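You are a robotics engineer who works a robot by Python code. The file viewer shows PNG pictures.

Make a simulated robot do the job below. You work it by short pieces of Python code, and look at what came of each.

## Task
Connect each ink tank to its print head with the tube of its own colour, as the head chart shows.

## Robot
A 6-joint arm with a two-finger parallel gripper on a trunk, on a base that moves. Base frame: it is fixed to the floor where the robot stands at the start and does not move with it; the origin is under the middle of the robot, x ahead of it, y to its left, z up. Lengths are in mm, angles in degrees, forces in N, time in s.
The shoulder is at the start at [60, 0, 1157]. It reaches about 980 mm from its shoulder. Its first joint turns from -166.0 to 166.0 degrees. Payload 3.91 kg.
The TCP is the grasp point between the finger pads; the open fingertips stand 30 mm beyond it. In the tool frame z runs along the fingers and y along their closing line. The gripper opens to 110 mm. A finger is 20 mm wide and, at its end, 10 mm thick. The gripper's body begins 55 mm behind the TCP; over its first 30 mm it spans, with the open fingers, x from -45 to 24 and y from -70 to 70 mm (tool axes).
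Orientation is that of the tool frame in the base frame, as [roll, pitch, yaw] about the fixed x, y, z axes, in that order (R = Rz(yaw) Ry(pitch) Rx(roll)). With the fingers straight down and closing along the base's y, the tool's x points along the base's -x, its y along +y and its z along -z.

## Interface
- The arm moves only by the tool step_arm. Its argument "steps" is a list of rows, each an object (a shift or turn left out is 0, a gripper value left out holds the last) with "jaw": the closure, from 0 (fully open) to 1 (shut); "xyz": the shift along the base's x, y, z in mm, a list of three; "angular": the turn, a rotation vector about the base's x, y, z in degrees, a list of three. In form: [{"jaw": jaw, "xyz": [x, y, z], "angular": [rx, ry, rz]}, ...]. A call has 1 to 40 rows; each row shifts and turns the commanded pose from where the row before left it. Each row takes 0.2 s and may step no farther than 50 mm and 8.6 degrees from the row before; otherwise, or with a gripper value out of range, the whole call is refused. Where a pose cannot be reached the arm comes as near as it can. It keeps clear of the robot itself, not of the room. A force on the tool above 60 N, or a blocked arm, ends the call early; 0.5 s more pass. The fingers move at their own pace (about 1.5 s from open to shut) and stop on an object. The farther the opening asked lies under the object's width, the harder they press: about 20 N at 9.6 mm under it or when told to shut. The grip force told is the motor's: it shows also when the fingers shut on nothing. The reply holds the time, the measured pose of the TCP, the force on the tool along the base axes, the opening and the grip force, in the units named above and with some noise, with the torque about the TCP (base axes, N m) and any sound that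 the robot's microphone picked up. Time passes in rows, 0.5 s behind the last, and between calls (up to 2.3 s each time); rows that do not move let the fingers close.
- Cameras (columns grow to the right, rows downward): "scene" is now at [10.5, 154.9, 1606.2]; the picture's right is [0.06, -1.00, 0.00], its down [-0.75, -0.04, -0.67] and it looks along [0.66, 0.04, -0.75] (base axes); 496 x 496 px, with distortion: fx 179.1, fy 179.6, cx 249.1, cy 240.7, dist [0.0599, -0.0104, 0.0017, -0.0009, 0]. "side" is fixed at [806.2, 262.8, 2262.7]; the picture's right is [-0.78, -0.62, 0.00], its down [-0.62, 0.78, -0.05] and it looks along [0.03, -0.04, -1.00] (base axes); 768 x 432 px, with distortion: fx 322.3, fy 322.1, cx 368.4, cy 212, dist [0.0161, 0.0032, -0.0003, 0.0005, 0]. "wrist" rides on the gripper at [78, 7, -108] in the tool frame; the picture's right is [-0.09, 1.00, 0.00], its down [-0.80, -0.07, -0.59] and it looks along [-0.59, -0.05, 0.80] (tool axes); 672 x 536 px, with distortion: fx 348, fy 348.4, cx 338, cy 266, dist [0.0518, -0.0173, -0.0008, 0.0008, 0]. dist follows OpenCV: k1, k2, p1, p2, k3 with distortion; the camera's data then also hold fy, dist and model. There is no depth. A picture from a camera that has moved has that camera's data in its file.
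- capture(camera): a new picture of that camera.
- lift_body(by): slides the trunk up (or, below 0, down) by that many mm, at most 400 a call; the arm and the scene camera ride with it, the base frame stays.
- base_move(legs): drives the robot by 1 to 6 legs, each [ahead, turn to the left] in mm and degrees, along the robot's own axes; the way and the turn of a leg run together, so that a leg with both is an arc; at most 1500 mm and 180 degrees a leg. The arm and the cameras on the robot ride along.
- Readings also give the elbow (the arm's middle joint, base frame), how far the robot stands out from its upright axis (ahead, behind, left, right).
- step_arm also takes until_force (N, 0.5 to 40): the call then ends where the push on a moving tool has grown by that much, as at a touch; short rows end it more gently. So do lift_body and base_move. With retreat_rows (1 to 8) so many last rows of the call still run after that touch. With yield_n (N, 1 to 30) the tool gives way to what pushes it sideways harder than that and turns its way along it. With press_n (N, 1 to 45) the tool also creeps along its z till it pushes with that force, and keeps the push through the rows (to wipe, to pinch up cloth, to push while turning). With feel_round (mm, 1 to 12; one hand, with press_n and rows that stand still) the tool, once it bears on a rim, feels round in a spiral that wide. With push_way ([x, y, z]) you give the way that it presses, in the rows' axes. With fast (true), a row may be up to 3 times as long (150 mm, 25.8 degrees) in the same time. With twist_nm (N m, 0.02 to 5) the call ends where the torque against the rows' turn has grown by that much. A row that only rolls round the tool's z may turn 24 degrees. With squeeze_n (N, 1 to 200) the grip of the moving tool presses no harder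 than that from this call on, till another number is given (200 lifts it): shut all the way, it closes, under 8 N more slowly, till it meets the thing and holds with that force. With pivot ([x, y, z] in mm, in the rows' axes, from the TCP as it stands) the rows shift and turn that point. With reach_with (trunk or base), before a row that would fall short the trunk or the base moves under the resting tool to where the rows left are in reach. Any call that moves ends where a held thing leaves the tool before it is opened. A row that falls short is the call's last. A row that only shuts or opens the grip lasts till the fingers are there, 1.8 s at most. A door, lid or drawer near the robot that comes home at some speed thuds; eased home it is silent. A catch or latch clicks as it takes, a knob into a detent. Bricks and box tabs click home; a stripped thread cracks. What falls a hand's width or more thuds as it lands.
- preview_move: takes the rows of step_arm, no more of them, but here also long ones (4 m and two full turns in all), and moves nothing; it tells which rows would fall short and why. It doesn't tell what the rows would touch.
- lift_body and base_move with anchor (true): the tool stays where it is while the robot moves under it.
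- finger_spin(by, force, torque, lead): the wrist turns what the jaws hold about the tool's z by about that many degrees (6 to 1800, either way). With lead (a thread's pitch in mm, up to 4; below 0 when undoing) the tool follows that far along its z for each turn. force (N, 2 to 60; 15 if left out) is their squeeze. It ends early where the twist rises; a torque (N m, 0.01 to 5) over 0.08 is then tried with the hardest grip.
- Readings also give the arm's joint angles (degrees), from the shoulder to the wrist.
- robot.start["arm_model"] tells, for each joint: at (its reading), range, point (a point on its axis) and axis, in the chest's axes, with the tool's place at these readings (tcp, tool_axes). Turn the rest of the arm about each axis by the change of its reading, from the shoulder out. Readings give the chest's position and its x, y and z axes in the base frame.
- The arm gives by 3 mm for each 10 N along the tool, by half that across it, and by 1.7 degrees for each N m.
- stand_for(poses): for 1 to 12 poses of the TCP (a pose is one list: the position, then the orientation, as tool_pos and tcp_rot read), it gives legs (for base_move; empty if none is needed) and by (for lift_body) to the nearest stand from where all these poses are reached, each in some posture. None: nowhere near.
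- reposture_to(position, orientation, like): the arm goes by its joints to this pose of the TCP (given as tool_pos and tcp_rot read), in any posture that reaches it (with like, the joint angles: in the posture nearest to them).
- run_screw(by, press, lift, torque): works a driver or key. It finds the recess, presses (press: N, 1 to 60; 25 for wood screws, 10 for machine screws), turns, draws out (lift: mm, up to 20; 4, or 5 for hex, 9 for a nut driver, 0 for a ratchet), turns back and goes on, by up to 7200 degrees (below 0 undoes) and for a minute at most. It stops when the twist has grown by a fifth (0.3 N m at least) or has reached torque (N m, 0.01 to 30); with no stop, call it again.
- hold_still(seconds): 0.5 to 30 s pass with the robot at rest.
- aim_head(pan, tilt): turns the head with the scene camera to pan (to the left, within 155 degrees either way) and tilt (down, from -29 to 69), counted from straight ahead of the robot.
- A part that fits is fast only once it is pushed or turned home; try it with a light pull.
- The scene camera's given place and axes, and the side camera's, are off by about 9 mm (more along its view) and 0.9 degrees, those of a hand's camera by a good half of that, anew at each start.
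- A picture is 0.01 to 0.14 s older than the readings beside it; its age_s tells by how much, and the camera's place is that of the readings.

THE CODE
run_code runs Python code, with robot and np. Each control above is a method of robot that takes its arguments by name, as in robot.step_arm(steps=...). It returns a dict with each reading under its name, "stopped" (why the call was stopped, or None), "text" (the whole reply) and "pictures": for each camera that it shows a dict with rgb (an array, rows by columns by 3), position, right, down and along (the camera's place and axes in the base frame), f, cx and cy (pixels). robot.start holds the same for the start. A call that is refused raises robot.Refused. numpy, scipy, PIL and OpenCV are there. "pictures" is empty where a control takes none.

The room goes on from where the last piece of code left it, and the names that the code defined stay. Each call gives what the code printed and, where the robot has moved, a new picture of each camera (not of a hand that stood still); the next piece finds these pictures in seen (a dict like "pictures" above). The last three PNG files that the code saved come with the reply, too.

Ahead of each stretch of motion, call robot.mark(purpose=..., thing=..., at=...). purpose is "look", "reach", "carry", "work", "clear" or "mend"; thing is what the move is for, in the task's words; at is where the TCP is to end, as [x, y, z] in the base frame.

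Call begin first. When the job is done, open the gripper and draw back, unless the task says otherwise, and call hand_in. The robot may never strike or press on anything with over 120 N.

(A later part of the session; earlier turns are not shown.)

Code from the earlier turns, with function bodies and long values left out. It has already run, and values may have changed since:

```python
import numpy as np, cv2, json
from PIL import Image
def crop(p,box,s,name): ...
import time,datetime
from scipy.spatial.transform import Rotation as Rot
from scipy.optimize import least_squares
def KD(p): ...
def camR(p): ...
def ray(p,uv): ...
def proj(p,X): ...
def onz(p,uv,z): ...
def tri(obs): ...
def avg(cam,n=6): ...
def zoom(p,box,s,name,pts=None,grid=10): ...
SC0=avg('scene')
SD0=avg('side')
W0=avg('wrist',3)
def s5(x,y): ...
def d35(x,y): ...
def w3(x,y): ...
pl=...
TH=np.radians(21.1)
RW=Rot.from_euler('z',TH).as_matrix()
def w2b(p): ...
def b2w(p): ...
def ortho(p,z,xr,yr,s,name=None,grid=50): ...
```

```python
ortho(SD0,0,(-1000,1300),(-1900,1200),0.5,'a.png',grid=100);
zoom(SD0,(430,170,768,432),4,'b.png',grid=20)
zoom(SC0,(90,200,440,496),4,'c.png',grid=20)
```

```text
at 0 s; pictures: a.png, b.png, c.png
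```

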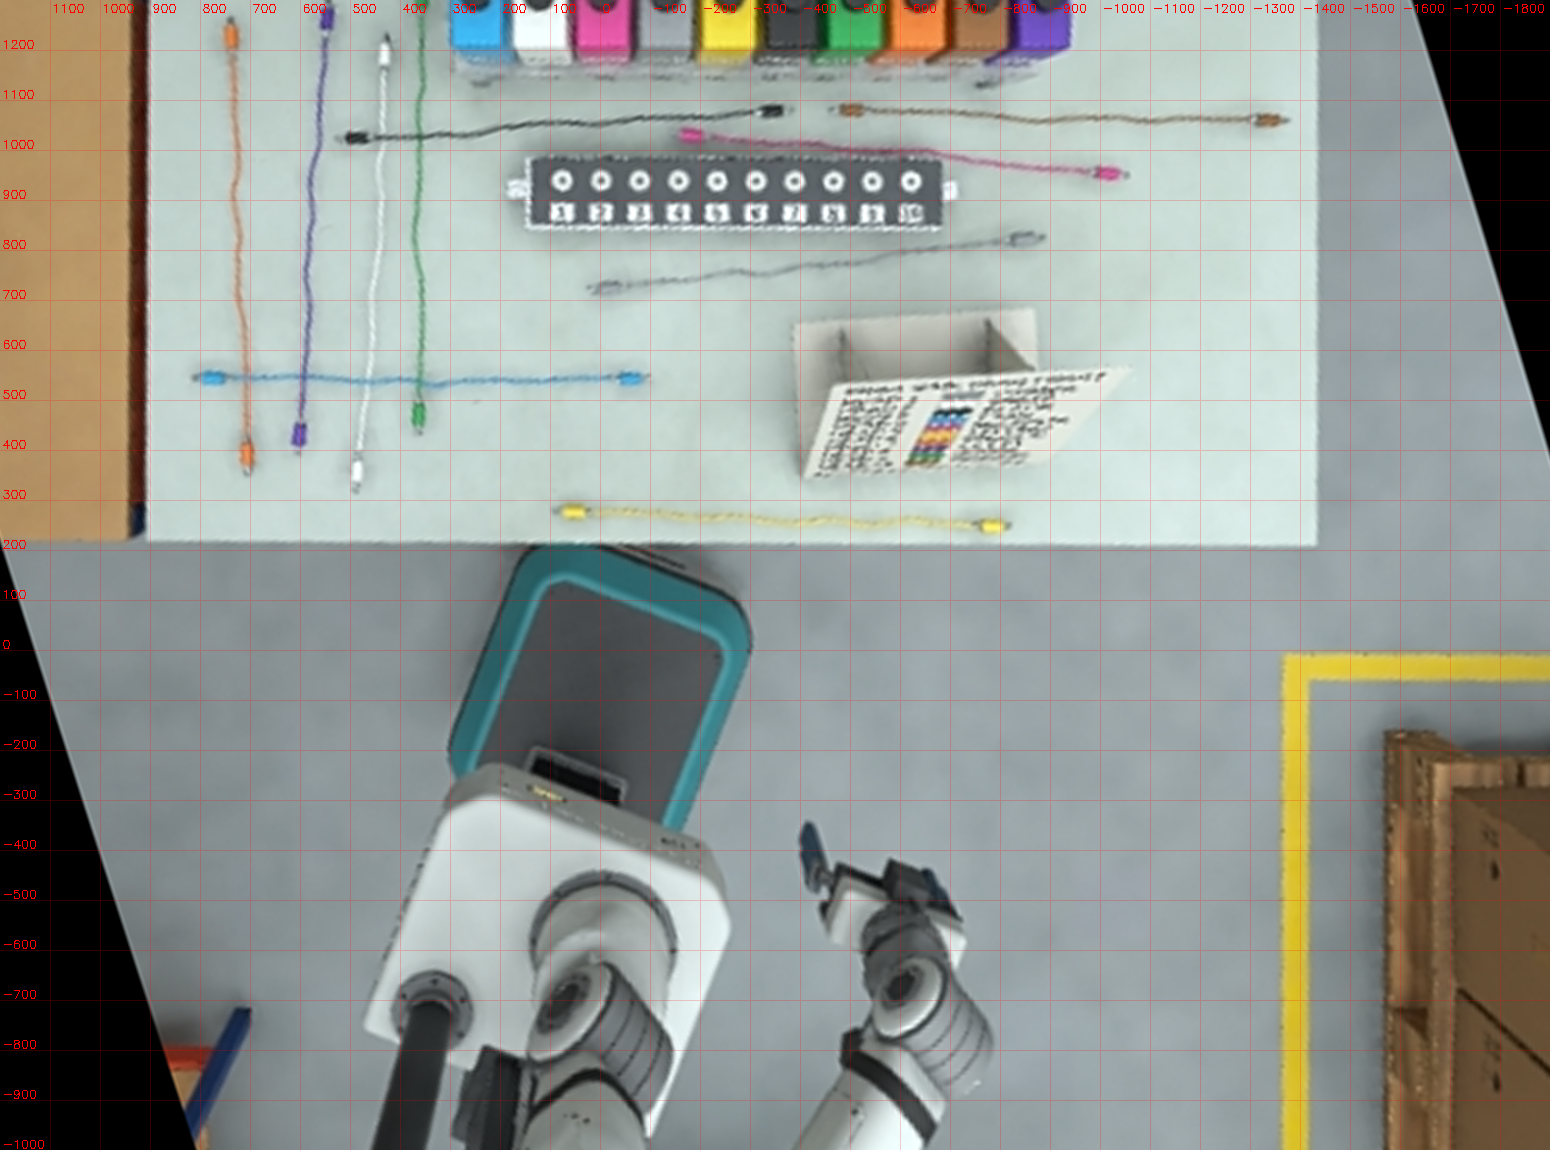

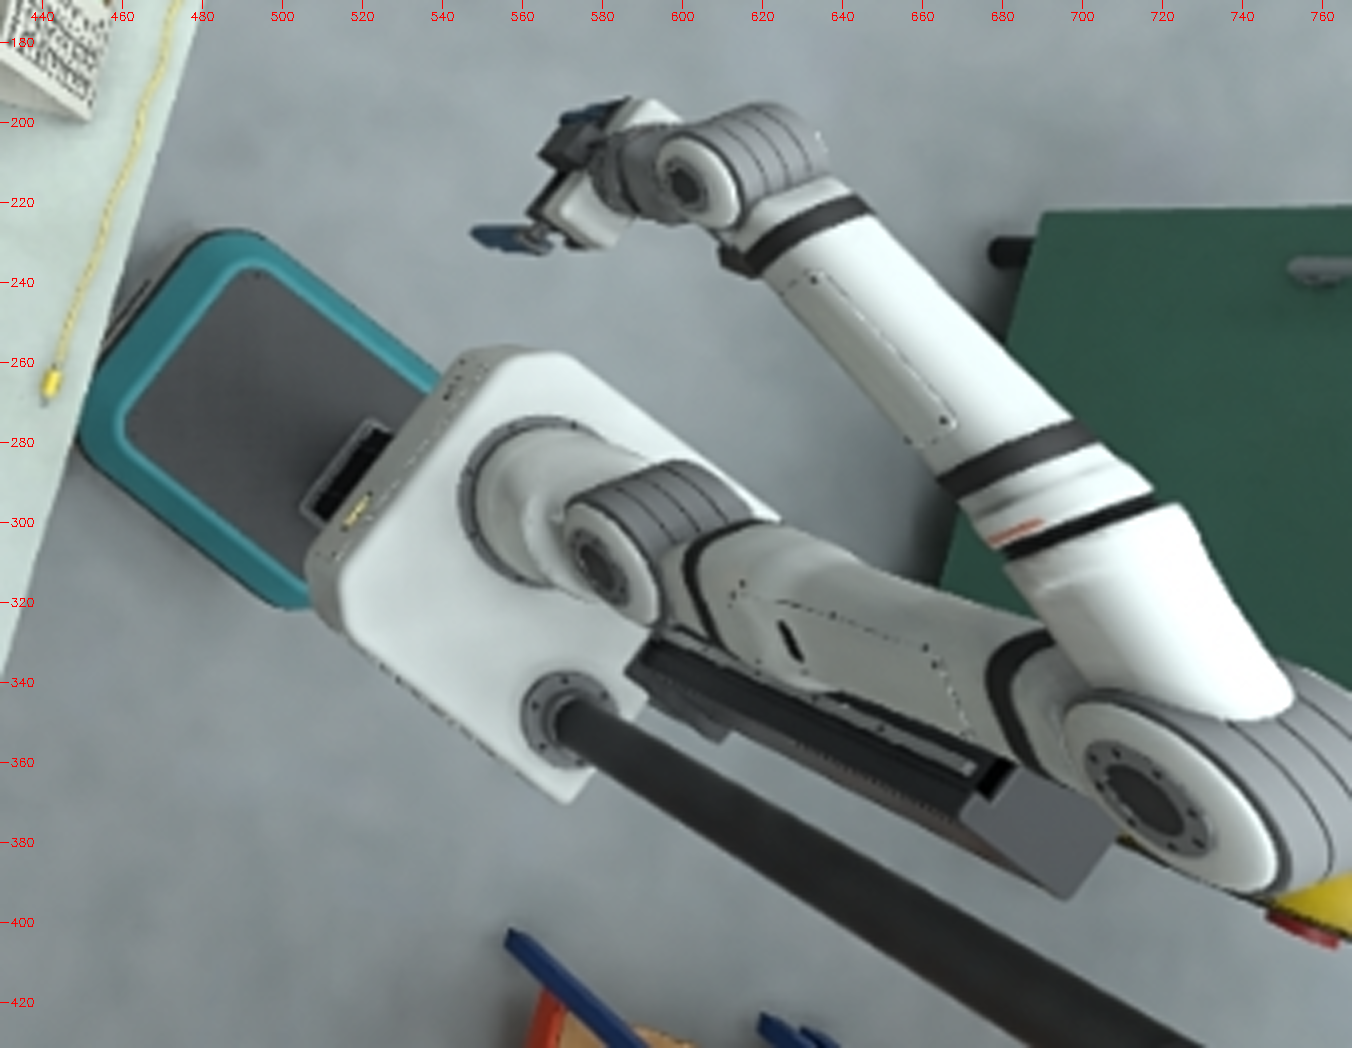

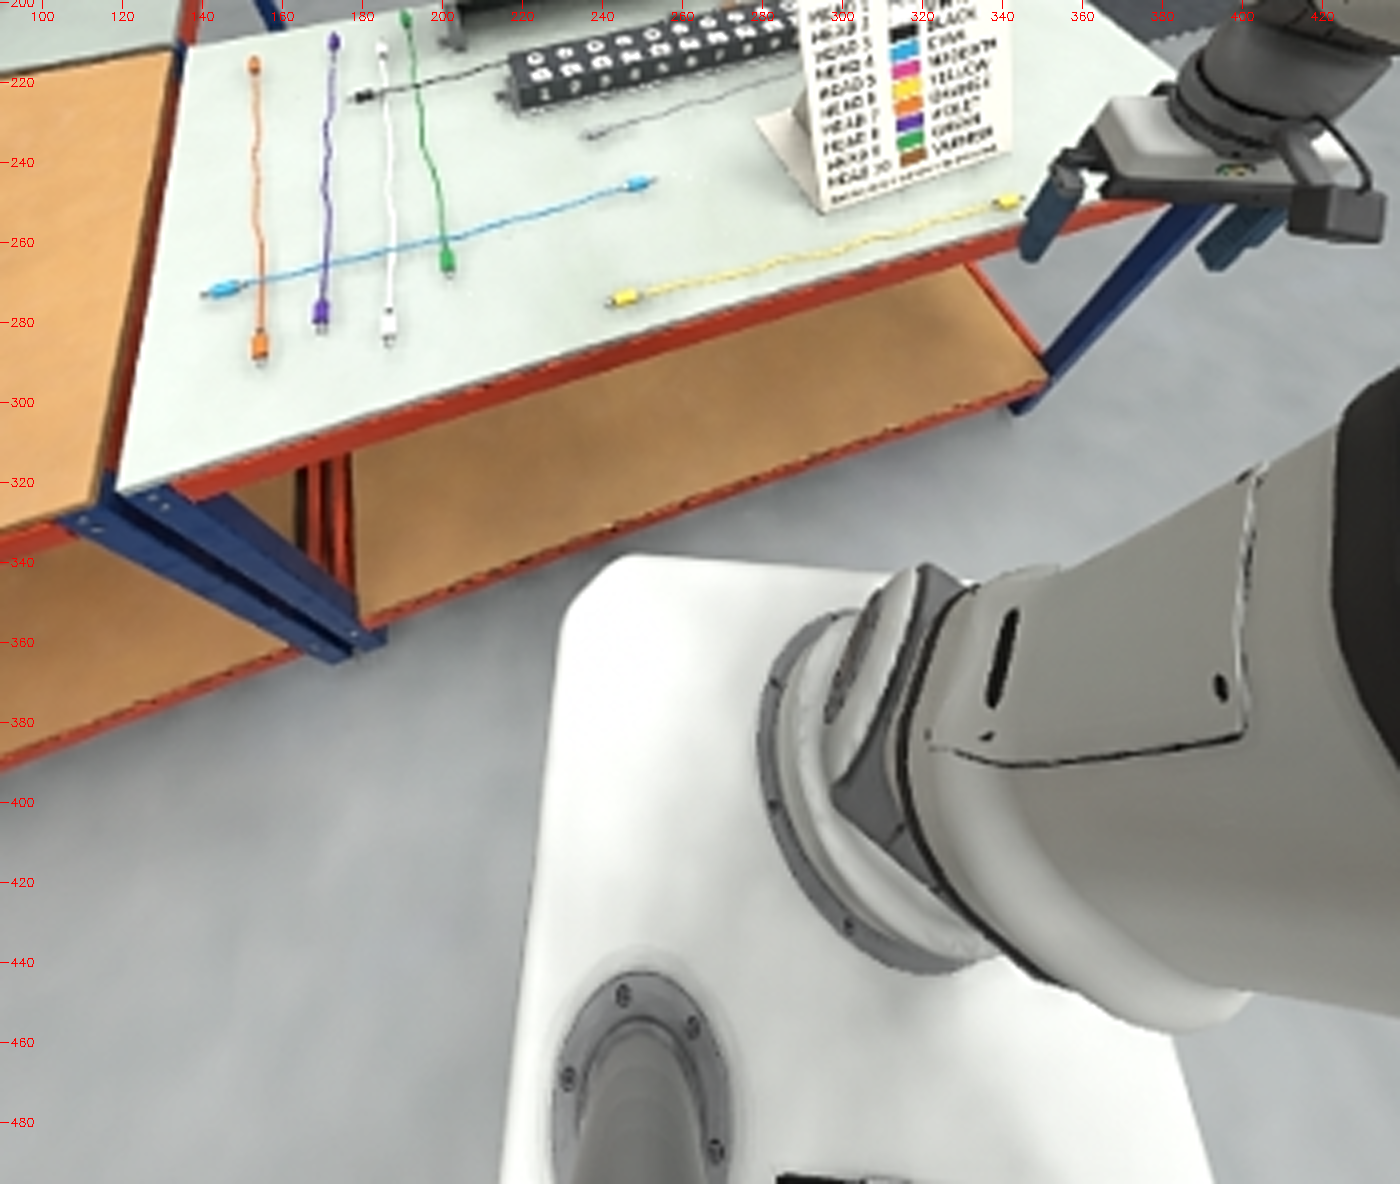

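```python
AM=robot.start['arm_model']
IDX=[0,1,3,4,5,6]
q0=np.array(AM['at'])[IDX]; PT=np.array(AM['point'])[IDX]; AX=np.array(AM['axis'])[IDX]; AX/=np.linalg.norm(AX,axis=1,keepdims=True)
RNG=np.array(AM['range'])[IDX]
def rv(v): return Rot.from_rotvec(np.radians(v)).as_matrix()
def fk_raw(q):
    R=np.eye(3);t=np.zeros(3);pts=[];axs=[]
    for i in range(6):
        pts.append(R@PT[i]+t);axs.append(R@AX[i])
        Ri=rv(AX[i]*(q[i]-q0[i])); t=R@(PT[i]-Ri@PT[i])+t; R=R@Ri
    return R@np.array(AM['tcp'])+t, R@np.array(AM['tool_axes']).T, np.array(pts),np.array(axs)
print(*fk_raw(np.zeros(6)),sep='\n')
for z in (0,130,160):
    print(z,b2w(onz(SC0,[(90+362/4,200+622/4),(90+1045/4,200+381/4),(90+385/4,200+643/4),(90+1015/4,200+414/4)],z)))
print(b2w(onz(SD0,[(678,232),(557,403)],0)))
```

```text
[ 60.08  -0.05 975.16]
[[ 1. -0.  0.]
 [ 0.  1.  0.]
 [-0.  0.  1.]]
[[  60.      0.   -159.8 ]
 [  60.      0.      0.2 ]
 [  97.81    0.01  400.17]
 [  60.08    0.    518.6 ]
 [  60.05   -0.05  770.16]
 [  60.06   -0.05  840.16]]
[[ 0.  0. -1.]
 [-0.  1.  0.]
 [-0.  1.  0.]
 [ 0.  0.  1.]
 [-0.  1. -0.]
 [ 0.  0.  1.]]
0 [[ 492.05  543.63    0.  ]
 [ 493.36 -995.83    0.  ]
 [ 445.12  505.26    0.  ]
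 [ 447.88 -879.81    0.  ]]
130 [[ 457.53  511.02  130.  ]
 [ 458.74 -903.85  130.  ]
 [ 414.4   475.75  130.  ]
 [ 416.94 -797.21  130.  ]]
160 [[ 449.56  503.49  160.  ]
 [ 450.75 -882.62  160.  ]
 [ 407.31  468.94  160.  ]
 [ 409.8  -778.15  160.  ]]
[[-1196.75  -648.84     0.  ]
 [ -719.32   707.36     0.  ]]
at 0 s; pictures: none, as the robot has not moved
```

```python
zoom(W0,(60,160,260,360),5,'a.png',grid=10)
zoom(W0,(430,170,610,350),5,'b.png',grid=10)
zoom(W0,(590,145,660,190),16,'c.png',grid=10)
def Rrpy(r): return Rot.from_euler('xyz',r,degrees=True).as_matrix()
Rt=Rrpy(robot.start['tcp_rot']); pt=np.array(robot.start['tool_pos'])
print((W0['position']-pt)@Rt, Rt.T@camR(W0))
```

```text
[  77.2    7.8 -107.4] [[-0.09 -0.8  -0.59]
 [ 1.   -0.07 -0.05]
 [-0.   -0.59  0.8 ]]
at 0 s; pictures: a.png, b.png, c.png
```

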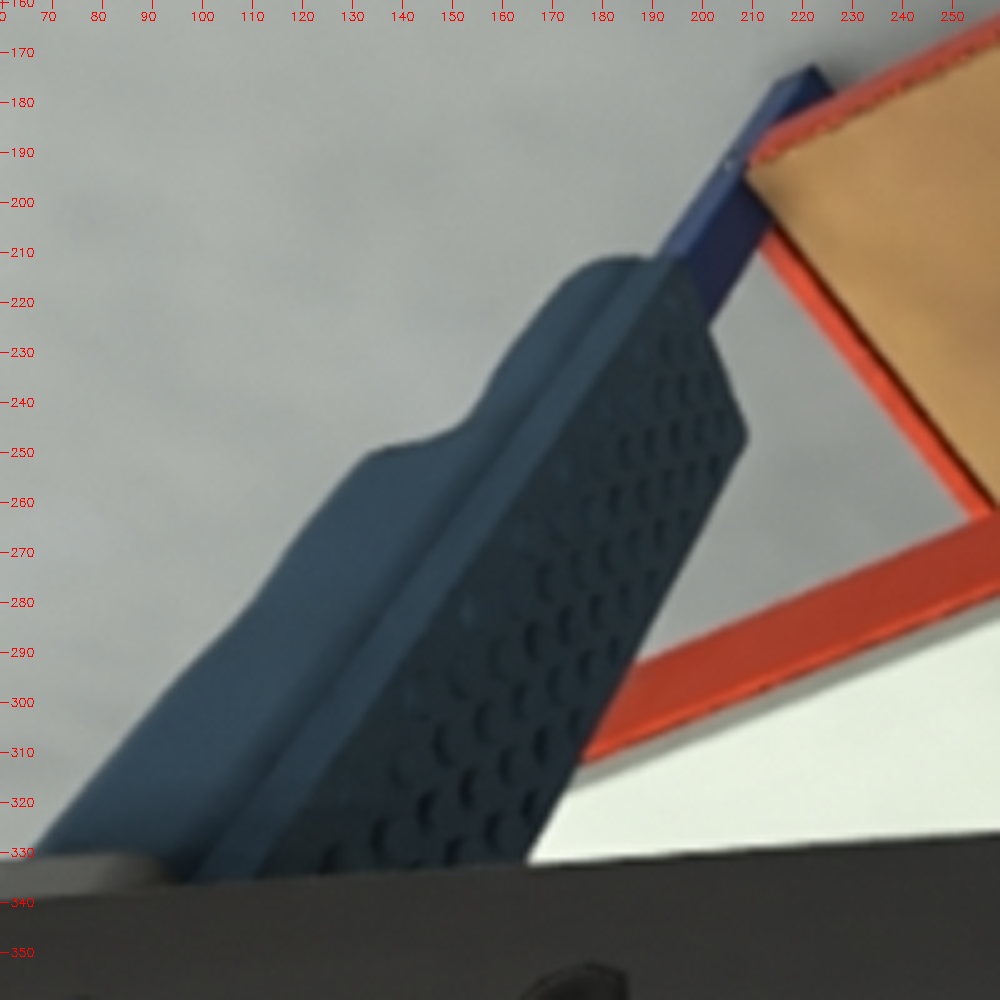

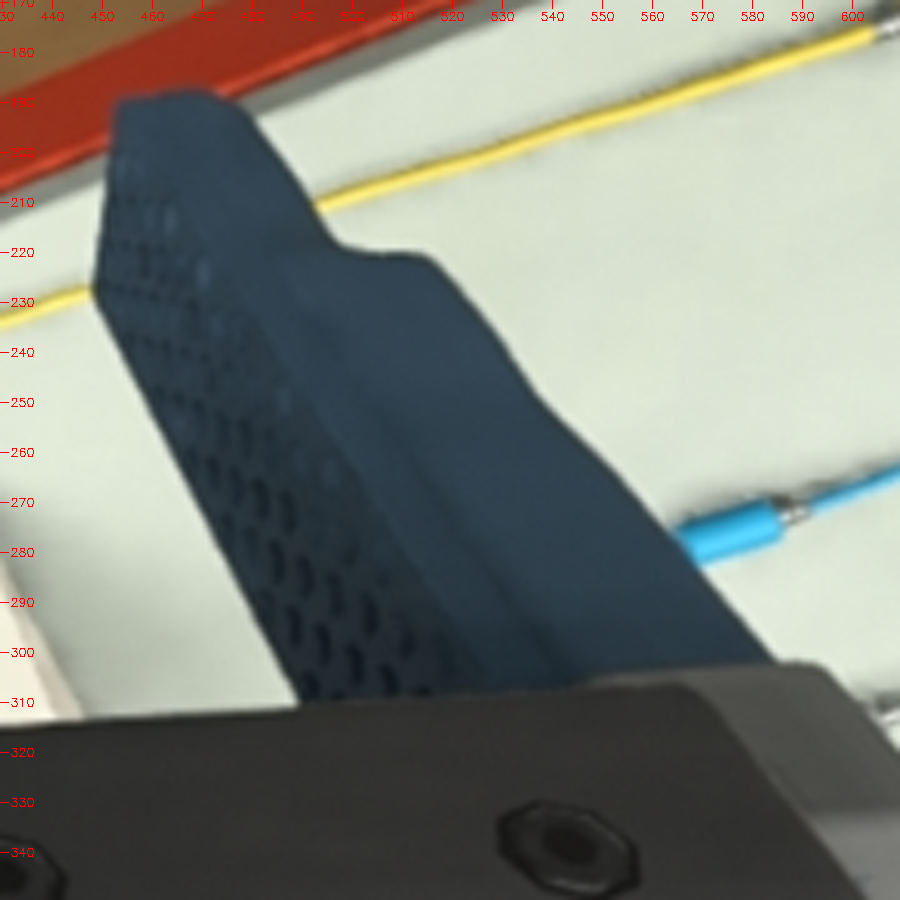

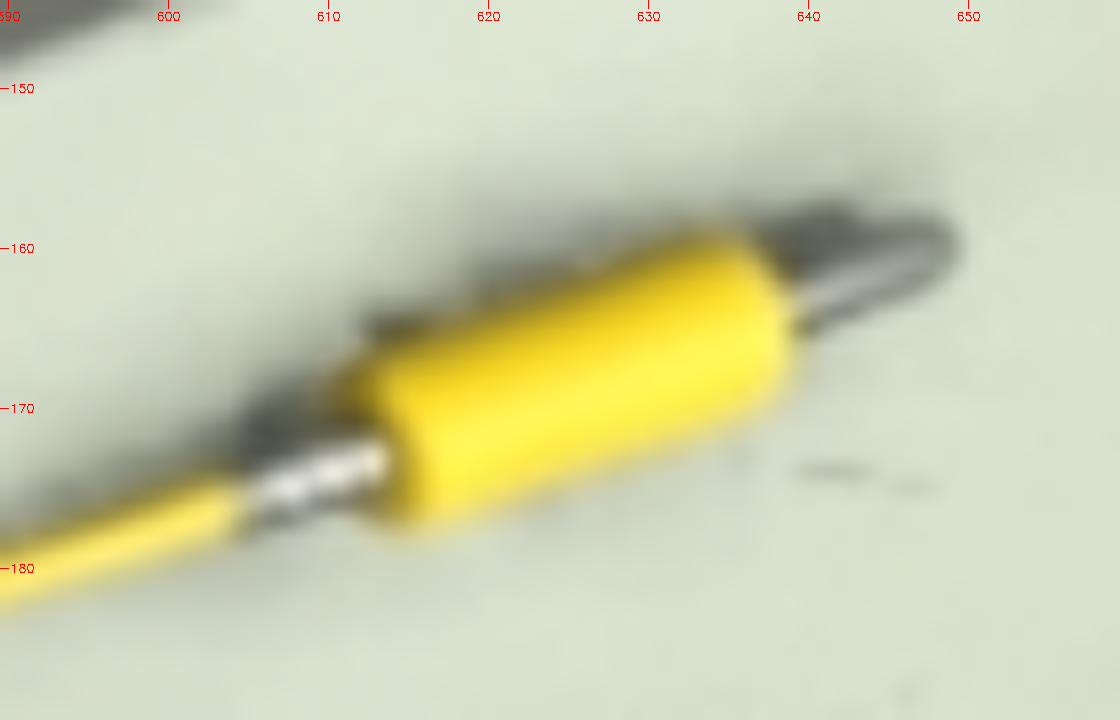

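```python
np.set_printoptions(precision=2,suppress=True,linewidth=160)
CAMP0=(W0['position']-pt)@Rt; CAMR0=Rt.T@camR(W0)
print(np.round(CAMR0,4).tolist())
Wt=dict(W0); Wt['position']=np.array([78,7,-108.]); Wt['right'],Wt['down'],Wt['along']=CAMR0.T
for uv,y in [((194.8,211),-55),((209.2,247.3),-55),((165.3,332),-55),((110.5,335),-55),((452.6,189.4),55),((448.2,228),55),((489.3,310),55)]:
    d=ray(Wt,uv)[0]; print(Wt['position']+d*(y-7)/d[1])
print(proj(Wt,[[10,-55,30],[-10,-55,30],[10,55,30],[-10,55,30]]))
q=onz(W0,[(649.3,160),(636.5,164.3),(612.5,172.7),(604.5,175.7),(623,162.8),(627,173.7)],866); print(b2w(q), np.linalg.norm(np.diff(q,axis=0),axis=1))

L1=np.hypot(400,37.8);L2=np.hypot(370,37.75);A1=np.degrees(np.arctan2(37.8,400));A2=-np.degrees(np.arctan2(37.75,370))
def Rz(a): return rv([0,0,a])
def Ry(a): return rv([0,a,0])
def Rx(a): return rv([a,0,0])
# stand = (X,Y,heading in work frame, chest z)
def ik(p,R,st):
    Rc=Rz(st[2]); pc=(np.array(p)-[st[0],st[1],st[3]])@Rc; Rr=Rc.T@R
    w=pc-205*Rr[:,2]-[60,0,0]
    q1=-np.degrees(np.arctan2(w[1],w[0])); r=np.hypot(w[0],w[1]); D=np.linalg.norm(w)
    c=(D*D-L1*L1-L2*L2)/(2*L1*L2)
    if abs(c)>1: return []
    b=np.degrees(np.arccos(c)); th=np.degrees(np.arctan2(r,w[2]))-np.degrees(np.arctan2(L2*np.sin(np.radians(b)),L1+L2*c))
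    q2=th-A1; q4=b+A1-A2
    M=(Rz(-q1)@Ry(q2+q4)).T@Rr
    q6=np.degrees(np.arccos(np.clip(M[2,2],-1,1))); q5=np.degrees(np.arctan2(M[1,2],M[0,2])); q7=np.degrees(np.arctan2(M[2,1],-M[2,0]))
    wr=lambda a:(a+180)%360-180
    return [np.array([q1,q2,q4,q5,q6,q7]),np.array([q1,q2,q4,wr(q5+180),-q6,wr(q7+180)])]
def margin(q): return float(np.min(np.minimum(q-RNG[:,0],RNG[:,1]-q)))
def armpts(q,st):
    Rc=Rz(st[2]); o=np.array([st[0],st[1],st[3]])
    S=np.array([60,0,0.]);R1=Rz(-q[0]);E=S+R1@Ry(q[1])@[37.8,0,400];Wc=E+R1@Ry(q[1]+q[2])@[-37.75,0,370]
    return [o+Rc@v for v in(S,E,Wc)]
print(ik(b2w(pt),RW.T@Rt,(0,0,-21.1,1157)))
```

```text
[[-0.0894, -0.8004, -0.5927], [0.996, -0.0727, -0.052], [-0.0015, -0.595, 0.8037]]
[ 18.21 -55.    16.46]
[  0.65 -55.    17.02]
[ -0.17 -55.   -30.49]
[ 17.28 -55.   -47.5 ]
[ 3.67 55.   46.96]
[-17.22  55.    46.69]
[-17.55  55.   -12.81]
[[211.23 213.32]
 [224.28 250.9 ]
 [464.84 192.25]
 [459.1  232.84]]
[[503.13  39.25 866.  ]
 [502.22  25.36 866.  ]
 [500.97  -1.28 866.  ]
 [500.84 -10.37 866.  ]
 [492.48  10.53 866.  ]
 [510.72  14.91 866.  ]] [13.92 26.68  9.08 22.5  18.76]
[array([ 31.  ,  -7.84, 127.96,  -0.  ,  59.88, -31.  ]), array([  31.  ,   -7.84,  127.96, -180.  ,  -59.88,  149.  ])]
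at 0 s; pictures: none, as the robot has not moved
```

```python
ZT=857.; PR=8.
UP=np.array([0,0,1.])
def unit(v): v=np.array(v,float); return v/np.linalg.norm(v)
def toolR(a,n,al):
    # a: plug axis (to the nose), n: side on which the hand lies, al: angle tool z to axis
    a=unit(a); n=unit(n-np.dot(n,a)*a); c,s=np.cos(np.radians(al)),np.sin(np.radians(al))
    z=a*c-n*s; x=a*s+n*c; return np.array([x,np.cross(z,x),z]).T
def gripC(al,h=1.5):
    # plug centre in tool frame
    c,s=np.cos(np.radians(al)),np.sin(np.radians(al))
    a=np.array([s,0,c]); n=np.array([c,0,-s]); sc=10.-20*s
    return np.array([-10,0,30.])-a*sc+n*(PR-h)
def pose_for(C,a,n,al,Ct=None):
    R=toolR(np.array(a,float),np.array(n,float),al); Ct=gripC(al) if Ct is None else Ct
    return np.array(C,float)-R@Ct,R
def hd(deg): return np.array([np.cos(np.radians(deg)),np.sin(np.radians(deg)),0.])
def boxd(P,lo,hi):
    d=np.maximum(np.array(lo)-P,P-np.array(hi)); return np.linalg.norm(np.maximum(d,0),axis=1)+np.minimum(d.max(1),0)
def chartd(P):
    Q=(P-[539.5,-265,0])@Rz(3.6)   # x depth, y 0..-300
    a=np.array([0,857.]);b=np.array([150,1133.]);c=np.array([195,857.])
    p=Q[:,[0,2]]
    def seg(u,v):
        t=np.clip((p-u)@(v-u)/((v-u)@(v-u)),0,1); return np.linalg.norm(p-u-t[:,None]*(v-u),axis=1)
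    d=np.minimum(np.minimum(seg(a,b),seg(b,c)),seg(a,c))
    cr=lambda u,v:(v[0]-u[0])*(p[:,1]-u[1])-(v[1]-u[1])*(p[:,0]-u[0])
    ins=(cr(a,b)<0)&(cr(b,c)<0)&(cr(c,a)<0); d[ins]=0
    dy=np.maximum(np.maximum(Q[:,1]-5,-305-Q[:,1]),0); return np.hypot(d,dy)
OBS={'rack':lambda P:boxd(P,[1012,-490,857],[1140,140,1150]),'bar':lambda P:boxd(P,[850,-425,857],[935,72,913]),'chart':chartd,'table':lambda P:boxd(P,[455,-905,780],[1172,1500,857])}
def grid3(xs,ys,zs): return np.array([[x,y,z] for x in xs for y in ys for z in zs],float)
HB=grid3([-45,-10,24],np.linspace(-70,70,7),[-55,-85,-105])
HC=np.array([78,7,-108.])+grid3([-24,24],[-22,22],[-26,2])@(CAMR0@Rz(0)).T
HF=grid3([-10,10],[-38,38],[-10,-35,-55])
def clear(p,R,st=None,q=None):
    S=[(p+HB@R.T,0,'body'),(p+HC@R.T,0,'cam'),(p+HF@R.T,0,'fing'),(p-np.outer([120,150,180],R[:,2]),44,'flange'),((p-205*R[:,2])[None],58,'wrist')]
    if q is not None:
        s,e,w=armpts(q,st); t=np.linspace(0,1,12)[:,None]
        S+=[(e+t*(w-e),50,'fore'),(s+t*(e-s),62,'upper')]
    best=(1e9,'')
    for P,r,nm in S:
        for k,f in OBS.items():
            if nm=='fing' and k=='table': continue
            d=f(P).min()-r
            if d<best[0]: best=(round(float(d)),nm+'-'+k)
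    return best
def ev(name,p,R,st):
    s=ik(p,R,st)
    if not s: print(name,'out of reach'); return
    print(name,[ (np.round(q).astype(int).tolist(),round(margin(q))) for q in s if margin(q)>0],clear(p,R,st,s[0]))
HY=[29.5-46*j for j in range(10)]; TY=[104-61.7*i for i in range(10)]
def headpose(j,az,al): return pose_for([903,HY[j-1],913+13],[0,0,-1],hd(az),al)
def tankpose(i,roll,al): return pose_for([1012-13,TY[i-1],989],[1,0,0],[0,np.sin(np.radians(roll)),np.cos(np.radians(roll))],al)
for st in [(170,-680,0,1157),(170,-620,0,1157),(170,-680,0,1080)]:
    print('==',st)
    for al in (45,55,65):
        ev('brownR%d'%al,*pose_for([980,-843,865],hd(-90),UP,al),st)
        ev('magR%d'%al,*pose_for([912,-645,865],hd(-94),UP,al),st)
    for az in (-90,-120,-150,180):
        ev('h10 %d'%az,*headpose(10,az,50),st); ev('h5 %d'%az,*headpose(5,az,50),st)
    for roll in (-30,-15,0):
        ev('t9 %d'%roll,*tankpose(9,roll,45),st); ev('t3 %d'%roll,*tankpose(3,roll,45),st)
```

```text
== (170, -680, 0, 1157)
brownR45 [([0, 84, 33, -48, 72, -71], 31), ([0, 84, 33, 132, -72, 109], 31)] (37, 'body-table')
magR45 [([-16, 76, 49, -43, 78, -52], 37), ([-16, 76, 49, 137, -78, 128], 27)] (-26, 'fore-chart')
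brownR55 [([2, 81, 35, -38, 68, -76], 33), ([2, 81, 35, 142, -68, 104], 22)] (51, 'body-table')
magR55 [([-14, 72, 55, -36, 70, -55], 45), ([-14, 72, 55, 144, -70, 125], 20)] (-3, 'fore-chart')
brownR65 [([5, 79, 35, -27, 66, -84], 33), ([5, 79, 35, 153, -66, 96], 11)] (64, 'body-table')
magR65 [([-11, 68, 59, -27, 62, -60], 50), ([-11, 68, 59, 153, -62, 120], 11)] (17, 'fore-chart')
h10 -90 [([-10, 65, 66, 62, 59, -120], 52), ([-10, 65, 66, -118, -59, 60], 46)] (24, 'fore-chart')
h5 -90 [([-27, 81, 32, 56, 55, -92], 30), ([-27, 81, 32, -124, -55, 88], 30)] (-39, 'fore-chart')
h10 -120 [([-13, 56, 88, 95, 34, -130], 42), ([-13, 56, 88, -85, -34, 50], 59)] (-7, 'fore-chart')
h5 -120 [([-32, 66, 63, 80, 21, -98], 52), ([-32, 66, 63, -100, -21, 82], 52)] (-22, 'fore-chart')
h10 -150 [([-22, 52, 98, 161, 20, -168], 3), ([-22, 52, 98, -19, -20, 12], 49)] (-44, 'fore-chart')
h5 -150 [([-40, 64, 68, -103, 8, 110], 54), ([-40, 64, 68, 77, -8, -70], 54)] (-43, 'fore-chart')
h10 180 [([-31, 53, 94, -118, 26, 141], 31), ([-31, 53, 94, 62, -26, -39], 53)] (-48, 'fore-chart')
h5 180 [([-47, 72, 52, -66, 38, 95], 46), ([-47, 72, 52, 114, -38, -85], 46)] (-14, 'fore-chart')
t9 -30 [([-19, 54, 80, 132, 8, 82], 32), ([-19, 54, 80, -48, -8, -98], 64)] (29, 'cam-rack')
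t3 -30 out of reach
t9 -15 [([-22, 54, 76, -60, 6, -94], 64), ([-22, 54, 76, 120, -6, 86], 44)] (29, 'cam-rack')
t3 -15 out of reach
t9 0 [([-26, 56, 71, -59, 21, -104], 62), ([-26, 56, 71, 121, -21, 76], 43)] (29, 'cam-rack')
t3 0 out of reach
== (170, -620, 0, 1157)
brownR45 [([5, 85, 31, -49, 69, -74], 29), ([5, 85, 31, 131, -69, 106], 29)] (37, 'body-table')
magR45 [([-11, 74, 55, -46, 73, -52], 42), ([-11, 74, 55, 134, -73, 128], 30)] (-15, 'fore-chart')
brownR55 [([7, 83, 31, -38, 67, -81], 29), ([7, 83, 31, 142, -67, 99], 22)] (51, 'body-table')
magR55 [([-9, 70, 59, -38, 65, -56], 48), ([-9, 70, 59, 142, -65, 124], 22)] (6, 'fore-chart')
brownR65 [([9, 82, 29, -27, 67, -89], 27), ([9, 82, 29, 153, -67, 91], 11)] (64, 'body-table')
magR65 [([-6, 67, 63, -29, 59, -63], 51), ([-6, 67, 63, 151, -59, 117], 13)] (19, 'fore-chart')
h10 -90 [([-5, 64, 68, 61, 61, -123], 49), ([-5, 64, 68, -119, -61, 57], 45)] (23, 'fore-chart')
h5 -90 [([-23, 74, 47, 61, 54, -103], 44), ([-23, 74, 47, -119, -54, 77], 44)] (-7, 'fore-chart')
h10 -120 [([-8, 55, 91, 92, 37, -132], 40), ([-8, 55, 91, -88, -37, 48], 56)] (-5, 'fore-chart')
h5 -120 [([-28, 62, 73, 91, 24, -113], 56), ([-28, 62, 73, -89, -24, 67], 56)] (-13, 'fore-chart')
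h10 -150 [([-16, 50, 102, 152, 24, -163], 9), ([-16, 50, 102, -28, -24, 17], 45)] (-43, 'fore-chart')
h5 -150 [([-36, 60, 78, -150, 9, 155], 14), ([-36, 60, 78, 30, -9, -25], 58)] (-39, 'fore-chart')
h10 180 [([-26, 51, 100, -132, 26, 152], 20), ([-26, 51, 100, 48, -26, -28], 47)] (-47, 'fore-chart')
h5 180 [([-43, 65, 67, -79, 32, 108], 53), ([-43, 65, 67, 101, -32, -72], 53)] (-4, 'fore-chart')
t9 -30 [([-14, 52, 84, 126, 13, 85], 38), ([-14, 52, 84, -54, -13, -95], 63)] (29, 'cam-rack')
t3 -30 out of reach
t9 -15 [([-17, 52, 81, -87, 2, -71], 66), ([-17, 52, 81, 93, -2, 109], 63)] (29, 'cam-rack')
t3 -15 out of reach
t9 0 [([-21, 53, 77, -67, 16, -99], 65), ([-21, 53, 77, 113, -16, 81], 51)] (29, 'cam-rack')
t3 0 out of reach
== (170, -680, 0, 1080)
brownR45 [([0, 75, 39, -48, 73, -73], 37), ([0, 75, 39, 132, -73, 107], 32)] (37, 'body-table')
magR45 [([-16, 68, 53, -42, 81, -54], 34), ([-16, 68, 53, 138, -81, 126], 26)] (-39, 'fore-chart')
brownR55 [([2, 73, 39, -37, 71, -79], 37), ([2, 73, 39, 143, -71, 101], 21)] (51, 'body-table')
magR55 [([-14, 64, 57, -35, 74, -58], 41), ([-14, 64, 57, 145, -74, 122], 19)] (-22, 'fore-chart')
brownR65 [([5, 72, 38, -27, 70, -86], 36), ([5, 72, 38, 153, -70, 94], 11)] (64, 'body-table')
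magR65 [([-11, 61, 61, -26, 67, -63], 48), ([-11, 61, 61, 154, -67, 117], 10)] (0, 'fore-chart')
h10 -90 [([-10, 58, 67, 59, 61, -114], 54), ([-10, 58, 67, -121, -61, 66], 43)] (8, 'fore-chart')
h5 -90 [([-27, 73, 35, 54, 57, -88], 33), ([-27, 73, 35, -126, -57, 92], 33)] (-50, 'fore-chart')
h10 -120 [([-13, 48, 90, 85, 34, -118], 54), ([-13, 48, 90, -95, -34, 62], 57)] (-18, 'fore-chart')
h5 -120 [([-32, 59, 65, 67, 23, -84], 59), ([-32, 59, 65, -113, -23, 96], 51)] (-33, 'fore-chart')
h10 -150 [([-22, 43, 99, 152, 14, -158], 12), ([-22, 43, 99, -28, -14, 22], 48)] (-50, 'fore-chart')
h5 -150 [([-40, 57, 69, -64, 9, 70], 61), ([-40, 57, 69, 116, -9, -110], 48)] (-43, 'fore-chart')
h10 180 [([-31, 45, 95, -104, 24, 126], 46), ([-31, 45, 95, 76, -24, -54], 52)] (-50, 'fore-chart')
h5 180 [([-47, 65, 54, -61, 40, 88], 52), ([-47, 65, 54, 119, -40, -92], 45)] (-17, 'fore-chart')
t9 -30 [([-19, 47, 79, 76, 6, 139], 33), ([-19, 47, 79, -104, -6, -41], 60)] (21, 'fore-chart')
t3 -30 out of reach
t9 -15 [([-22, 48, 75, -28, 12, -126], 46), ([-22, 48, 75, 152, -12, 54], 12)] (29, 'cam-rack')
t3 -15 out of reach
t9 0 [([-26, 50, 69, -46, 25, -118], 54), ([-26, 50, 69, 134, -25, 62], 30)] (29, 'cam-rack')
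t3 0 out of reach
at 0 s; pictures: none, as the robot has not moved
```

```python
def mkcam(pos,R,base=W0):
    p={k:base[k] for k in('f','fy','cx','cy','dist')}; p['position']=np.array(pos,float); p['right'],p['down'],p['along']=np.array(R).T
    if 'rgb' in base: p['rgb']=base['rgb']
    return p
FC=np.array([[10,-55,30],[-10,-55,30],[10,55,30],[-10,55,30.]]); FU=np.array([(194.8,211),(209.2,247.3),(452.6,189.4),(448.2,228)])
def linedist(c,A,B,uv):
    q=proj(c,np.linspace(A,B,200)); d=np.linalg.norm(q-uv,axis=1); i=min(max(d.argmin(),1),198); t=q[i+1]-q[i-1]; t/=np.linalg.norm(t); e=np.array(uv)-q[i]; return e[0]*t[1]-e[1]*t[0]
def res(x):
    c=mkcam(np.array([78,7,-108.])+x[:3],rv(x[3:6])@CAMR0)
    r=list((proj(c,FC)-FU).ravel()/.7)
    r+=[linedist(c,[-10,-55,30],[-10,-55,-60],(165.3,332)),linedist(c,[-10,55,30],[-10,55,-60],(489.3,310)),linedist(c,[10,-55,30],[10,-55,-60],(110.5,335))]
    return np.r_[r,x[:3]/4,x[3:]/.4]
s=least_squares(res,np.zeros(6)); print(s.x,s.fun)
CAMP=np.array([78,7,-108.])+s.x[:3]; CAMR=rv(s.x[3:6])@CAMR0
r=robot.capture(camera='wrist'); print(r.keys(), r['text'])
for i in range(4):
    w=robot.capture(camera='wrist')['pictures']['wrist']; print(w['position'],np.round(w['along'],4).tolist(),np.round(w['right'],4).tolist())
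```

```text
[-2.06  4.48  1.82 -0.42 -0.39 -0.08] [ 0.26 -1.45  0.51  1.6   0.25 -1.92 -0.67  1.98 -1.01  0.41  0.77 -0.51  1.12  0.46 -1.05 -0.96 -0.2 ]
dict_keys(['stopped', 'text', 'taken', 'pictures']) taken
[ 258.7 -158.  1307.8] [0.5927, -0.052, -0.8037] [0.0894, 0.996, 0.0015]
[ 258.7 -158.  1307.8] [0.5927, -0.052, -0.8037] [0.0894, 0.996, 0.0015]
[ 258.7 -158.  1307.8] [0.5927, -0.052, -0.8037] [0.0894, 0.996, 0.0015]
[ 258.7 -158.  1307.8] [0.5927, -0.052, -0.8037] [0.0894, 0.996, 0.0015]
at 0 s; pictures: none, as the robot has not moved
```

```python
CAMN=np.array([77.6,7.4,-107.7])
LAST={'r':robot.start}; LOG=[]
def keep(r):
    LAST['r']=r; LOG.append({k:v for k,v in r.items() if k!='pictures'}); return r
def show(r):
    p,R=rpose(r)
    print('t',r['time'],'tcpW',p,'F',b2w(r['force']),'T',b2w(r['ft_torque']),'w',r['gripper_width'],'gf',r['gripper_force'],'q',[round(a) for a in np.array(r['joint angles'])[IDX]],'stop:',r['stopped'])
    known=('time','tool_pos','tcp_rot','force:','ft_torque','gripper_','joint angles','elbow','trunk travel','robot x','stands out','chest','head pan')
    for l in r['text'].split('\n'):
        if not l.startswith(known): print('   ',l)
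def rpose(r): return b2w(r['tool_pos']), RW.T@Rrpy(r['tcp_rot'])
def stand(r=None):
    r=r or LAST['r']; c=b2w(r['chest position']); ax=np.array(r['chest axes'])[0]
    return (c[0],c[1],r['robot x, y, heading'][2]-21.1,c[2])
def campose(w):
    R=RW.T@camR(w)@CAMR0.T; return b2w(w['position'])-R@CAMN,R
def now():
    return campose(robot.capture(camera='wrist')['pictures']['wrist'])
robot.mark(purpose='reach',thing='varnish tube',at=w2b([520,-690,1225]).tolist())
r=keep(robot.base_move(legs=[[45,-68.9],[480,0],[195,90]])); show(r); print(stand(), r['stands out'])
```

```text
t 10.7 tcpW [ 497.05 -813.26 1199.1 ] F [-0.13 -0.06 -0.3 ] T [0.02 0.02 0.  ] w 109.9 gf 0.1 q [31, -8, 128, 0, 60, -31] stop: None
(np.float64(157.52905166410721), np.float64(-650.0966373407933), 0.7999999999999972, np.float64(1156.2)) [393.0, 260.0, 263.0, 263.0]
at 11 s; pictures: scene, wrist, side
```

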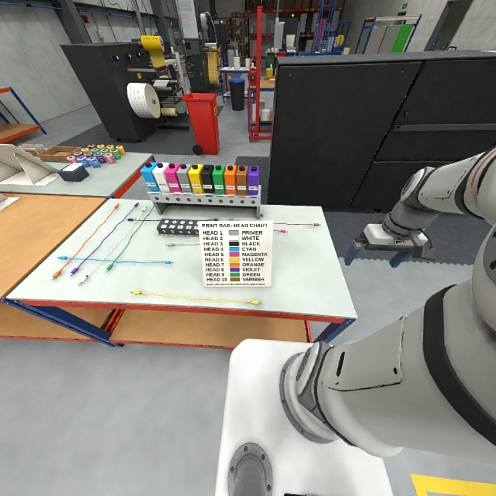

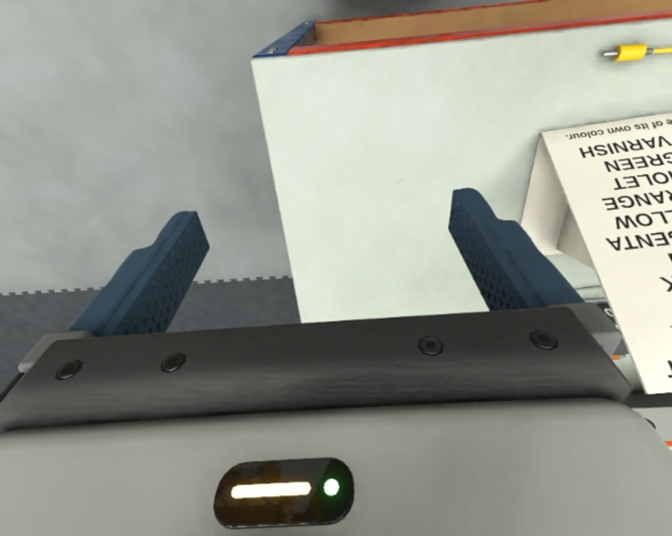

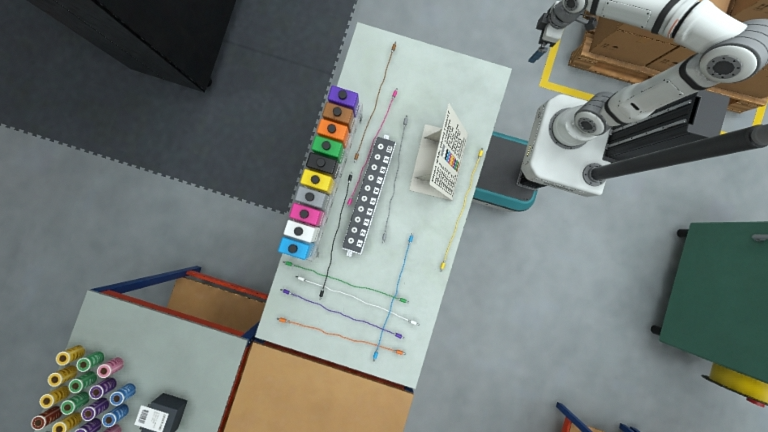

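```python
SC1=avg('scene');SD1=avg('side');W1=avg('wrist',3)
zoom(SC1,(135,155,275,295),9,'a.png')
zoom(SC1,(230,195,370,330),9,'b.png')
zoom(W1,(230,10,672,400),3,'c.png',grid=20)
```

```text
at 11 s; pictures: a.png, b.png, c.png
```

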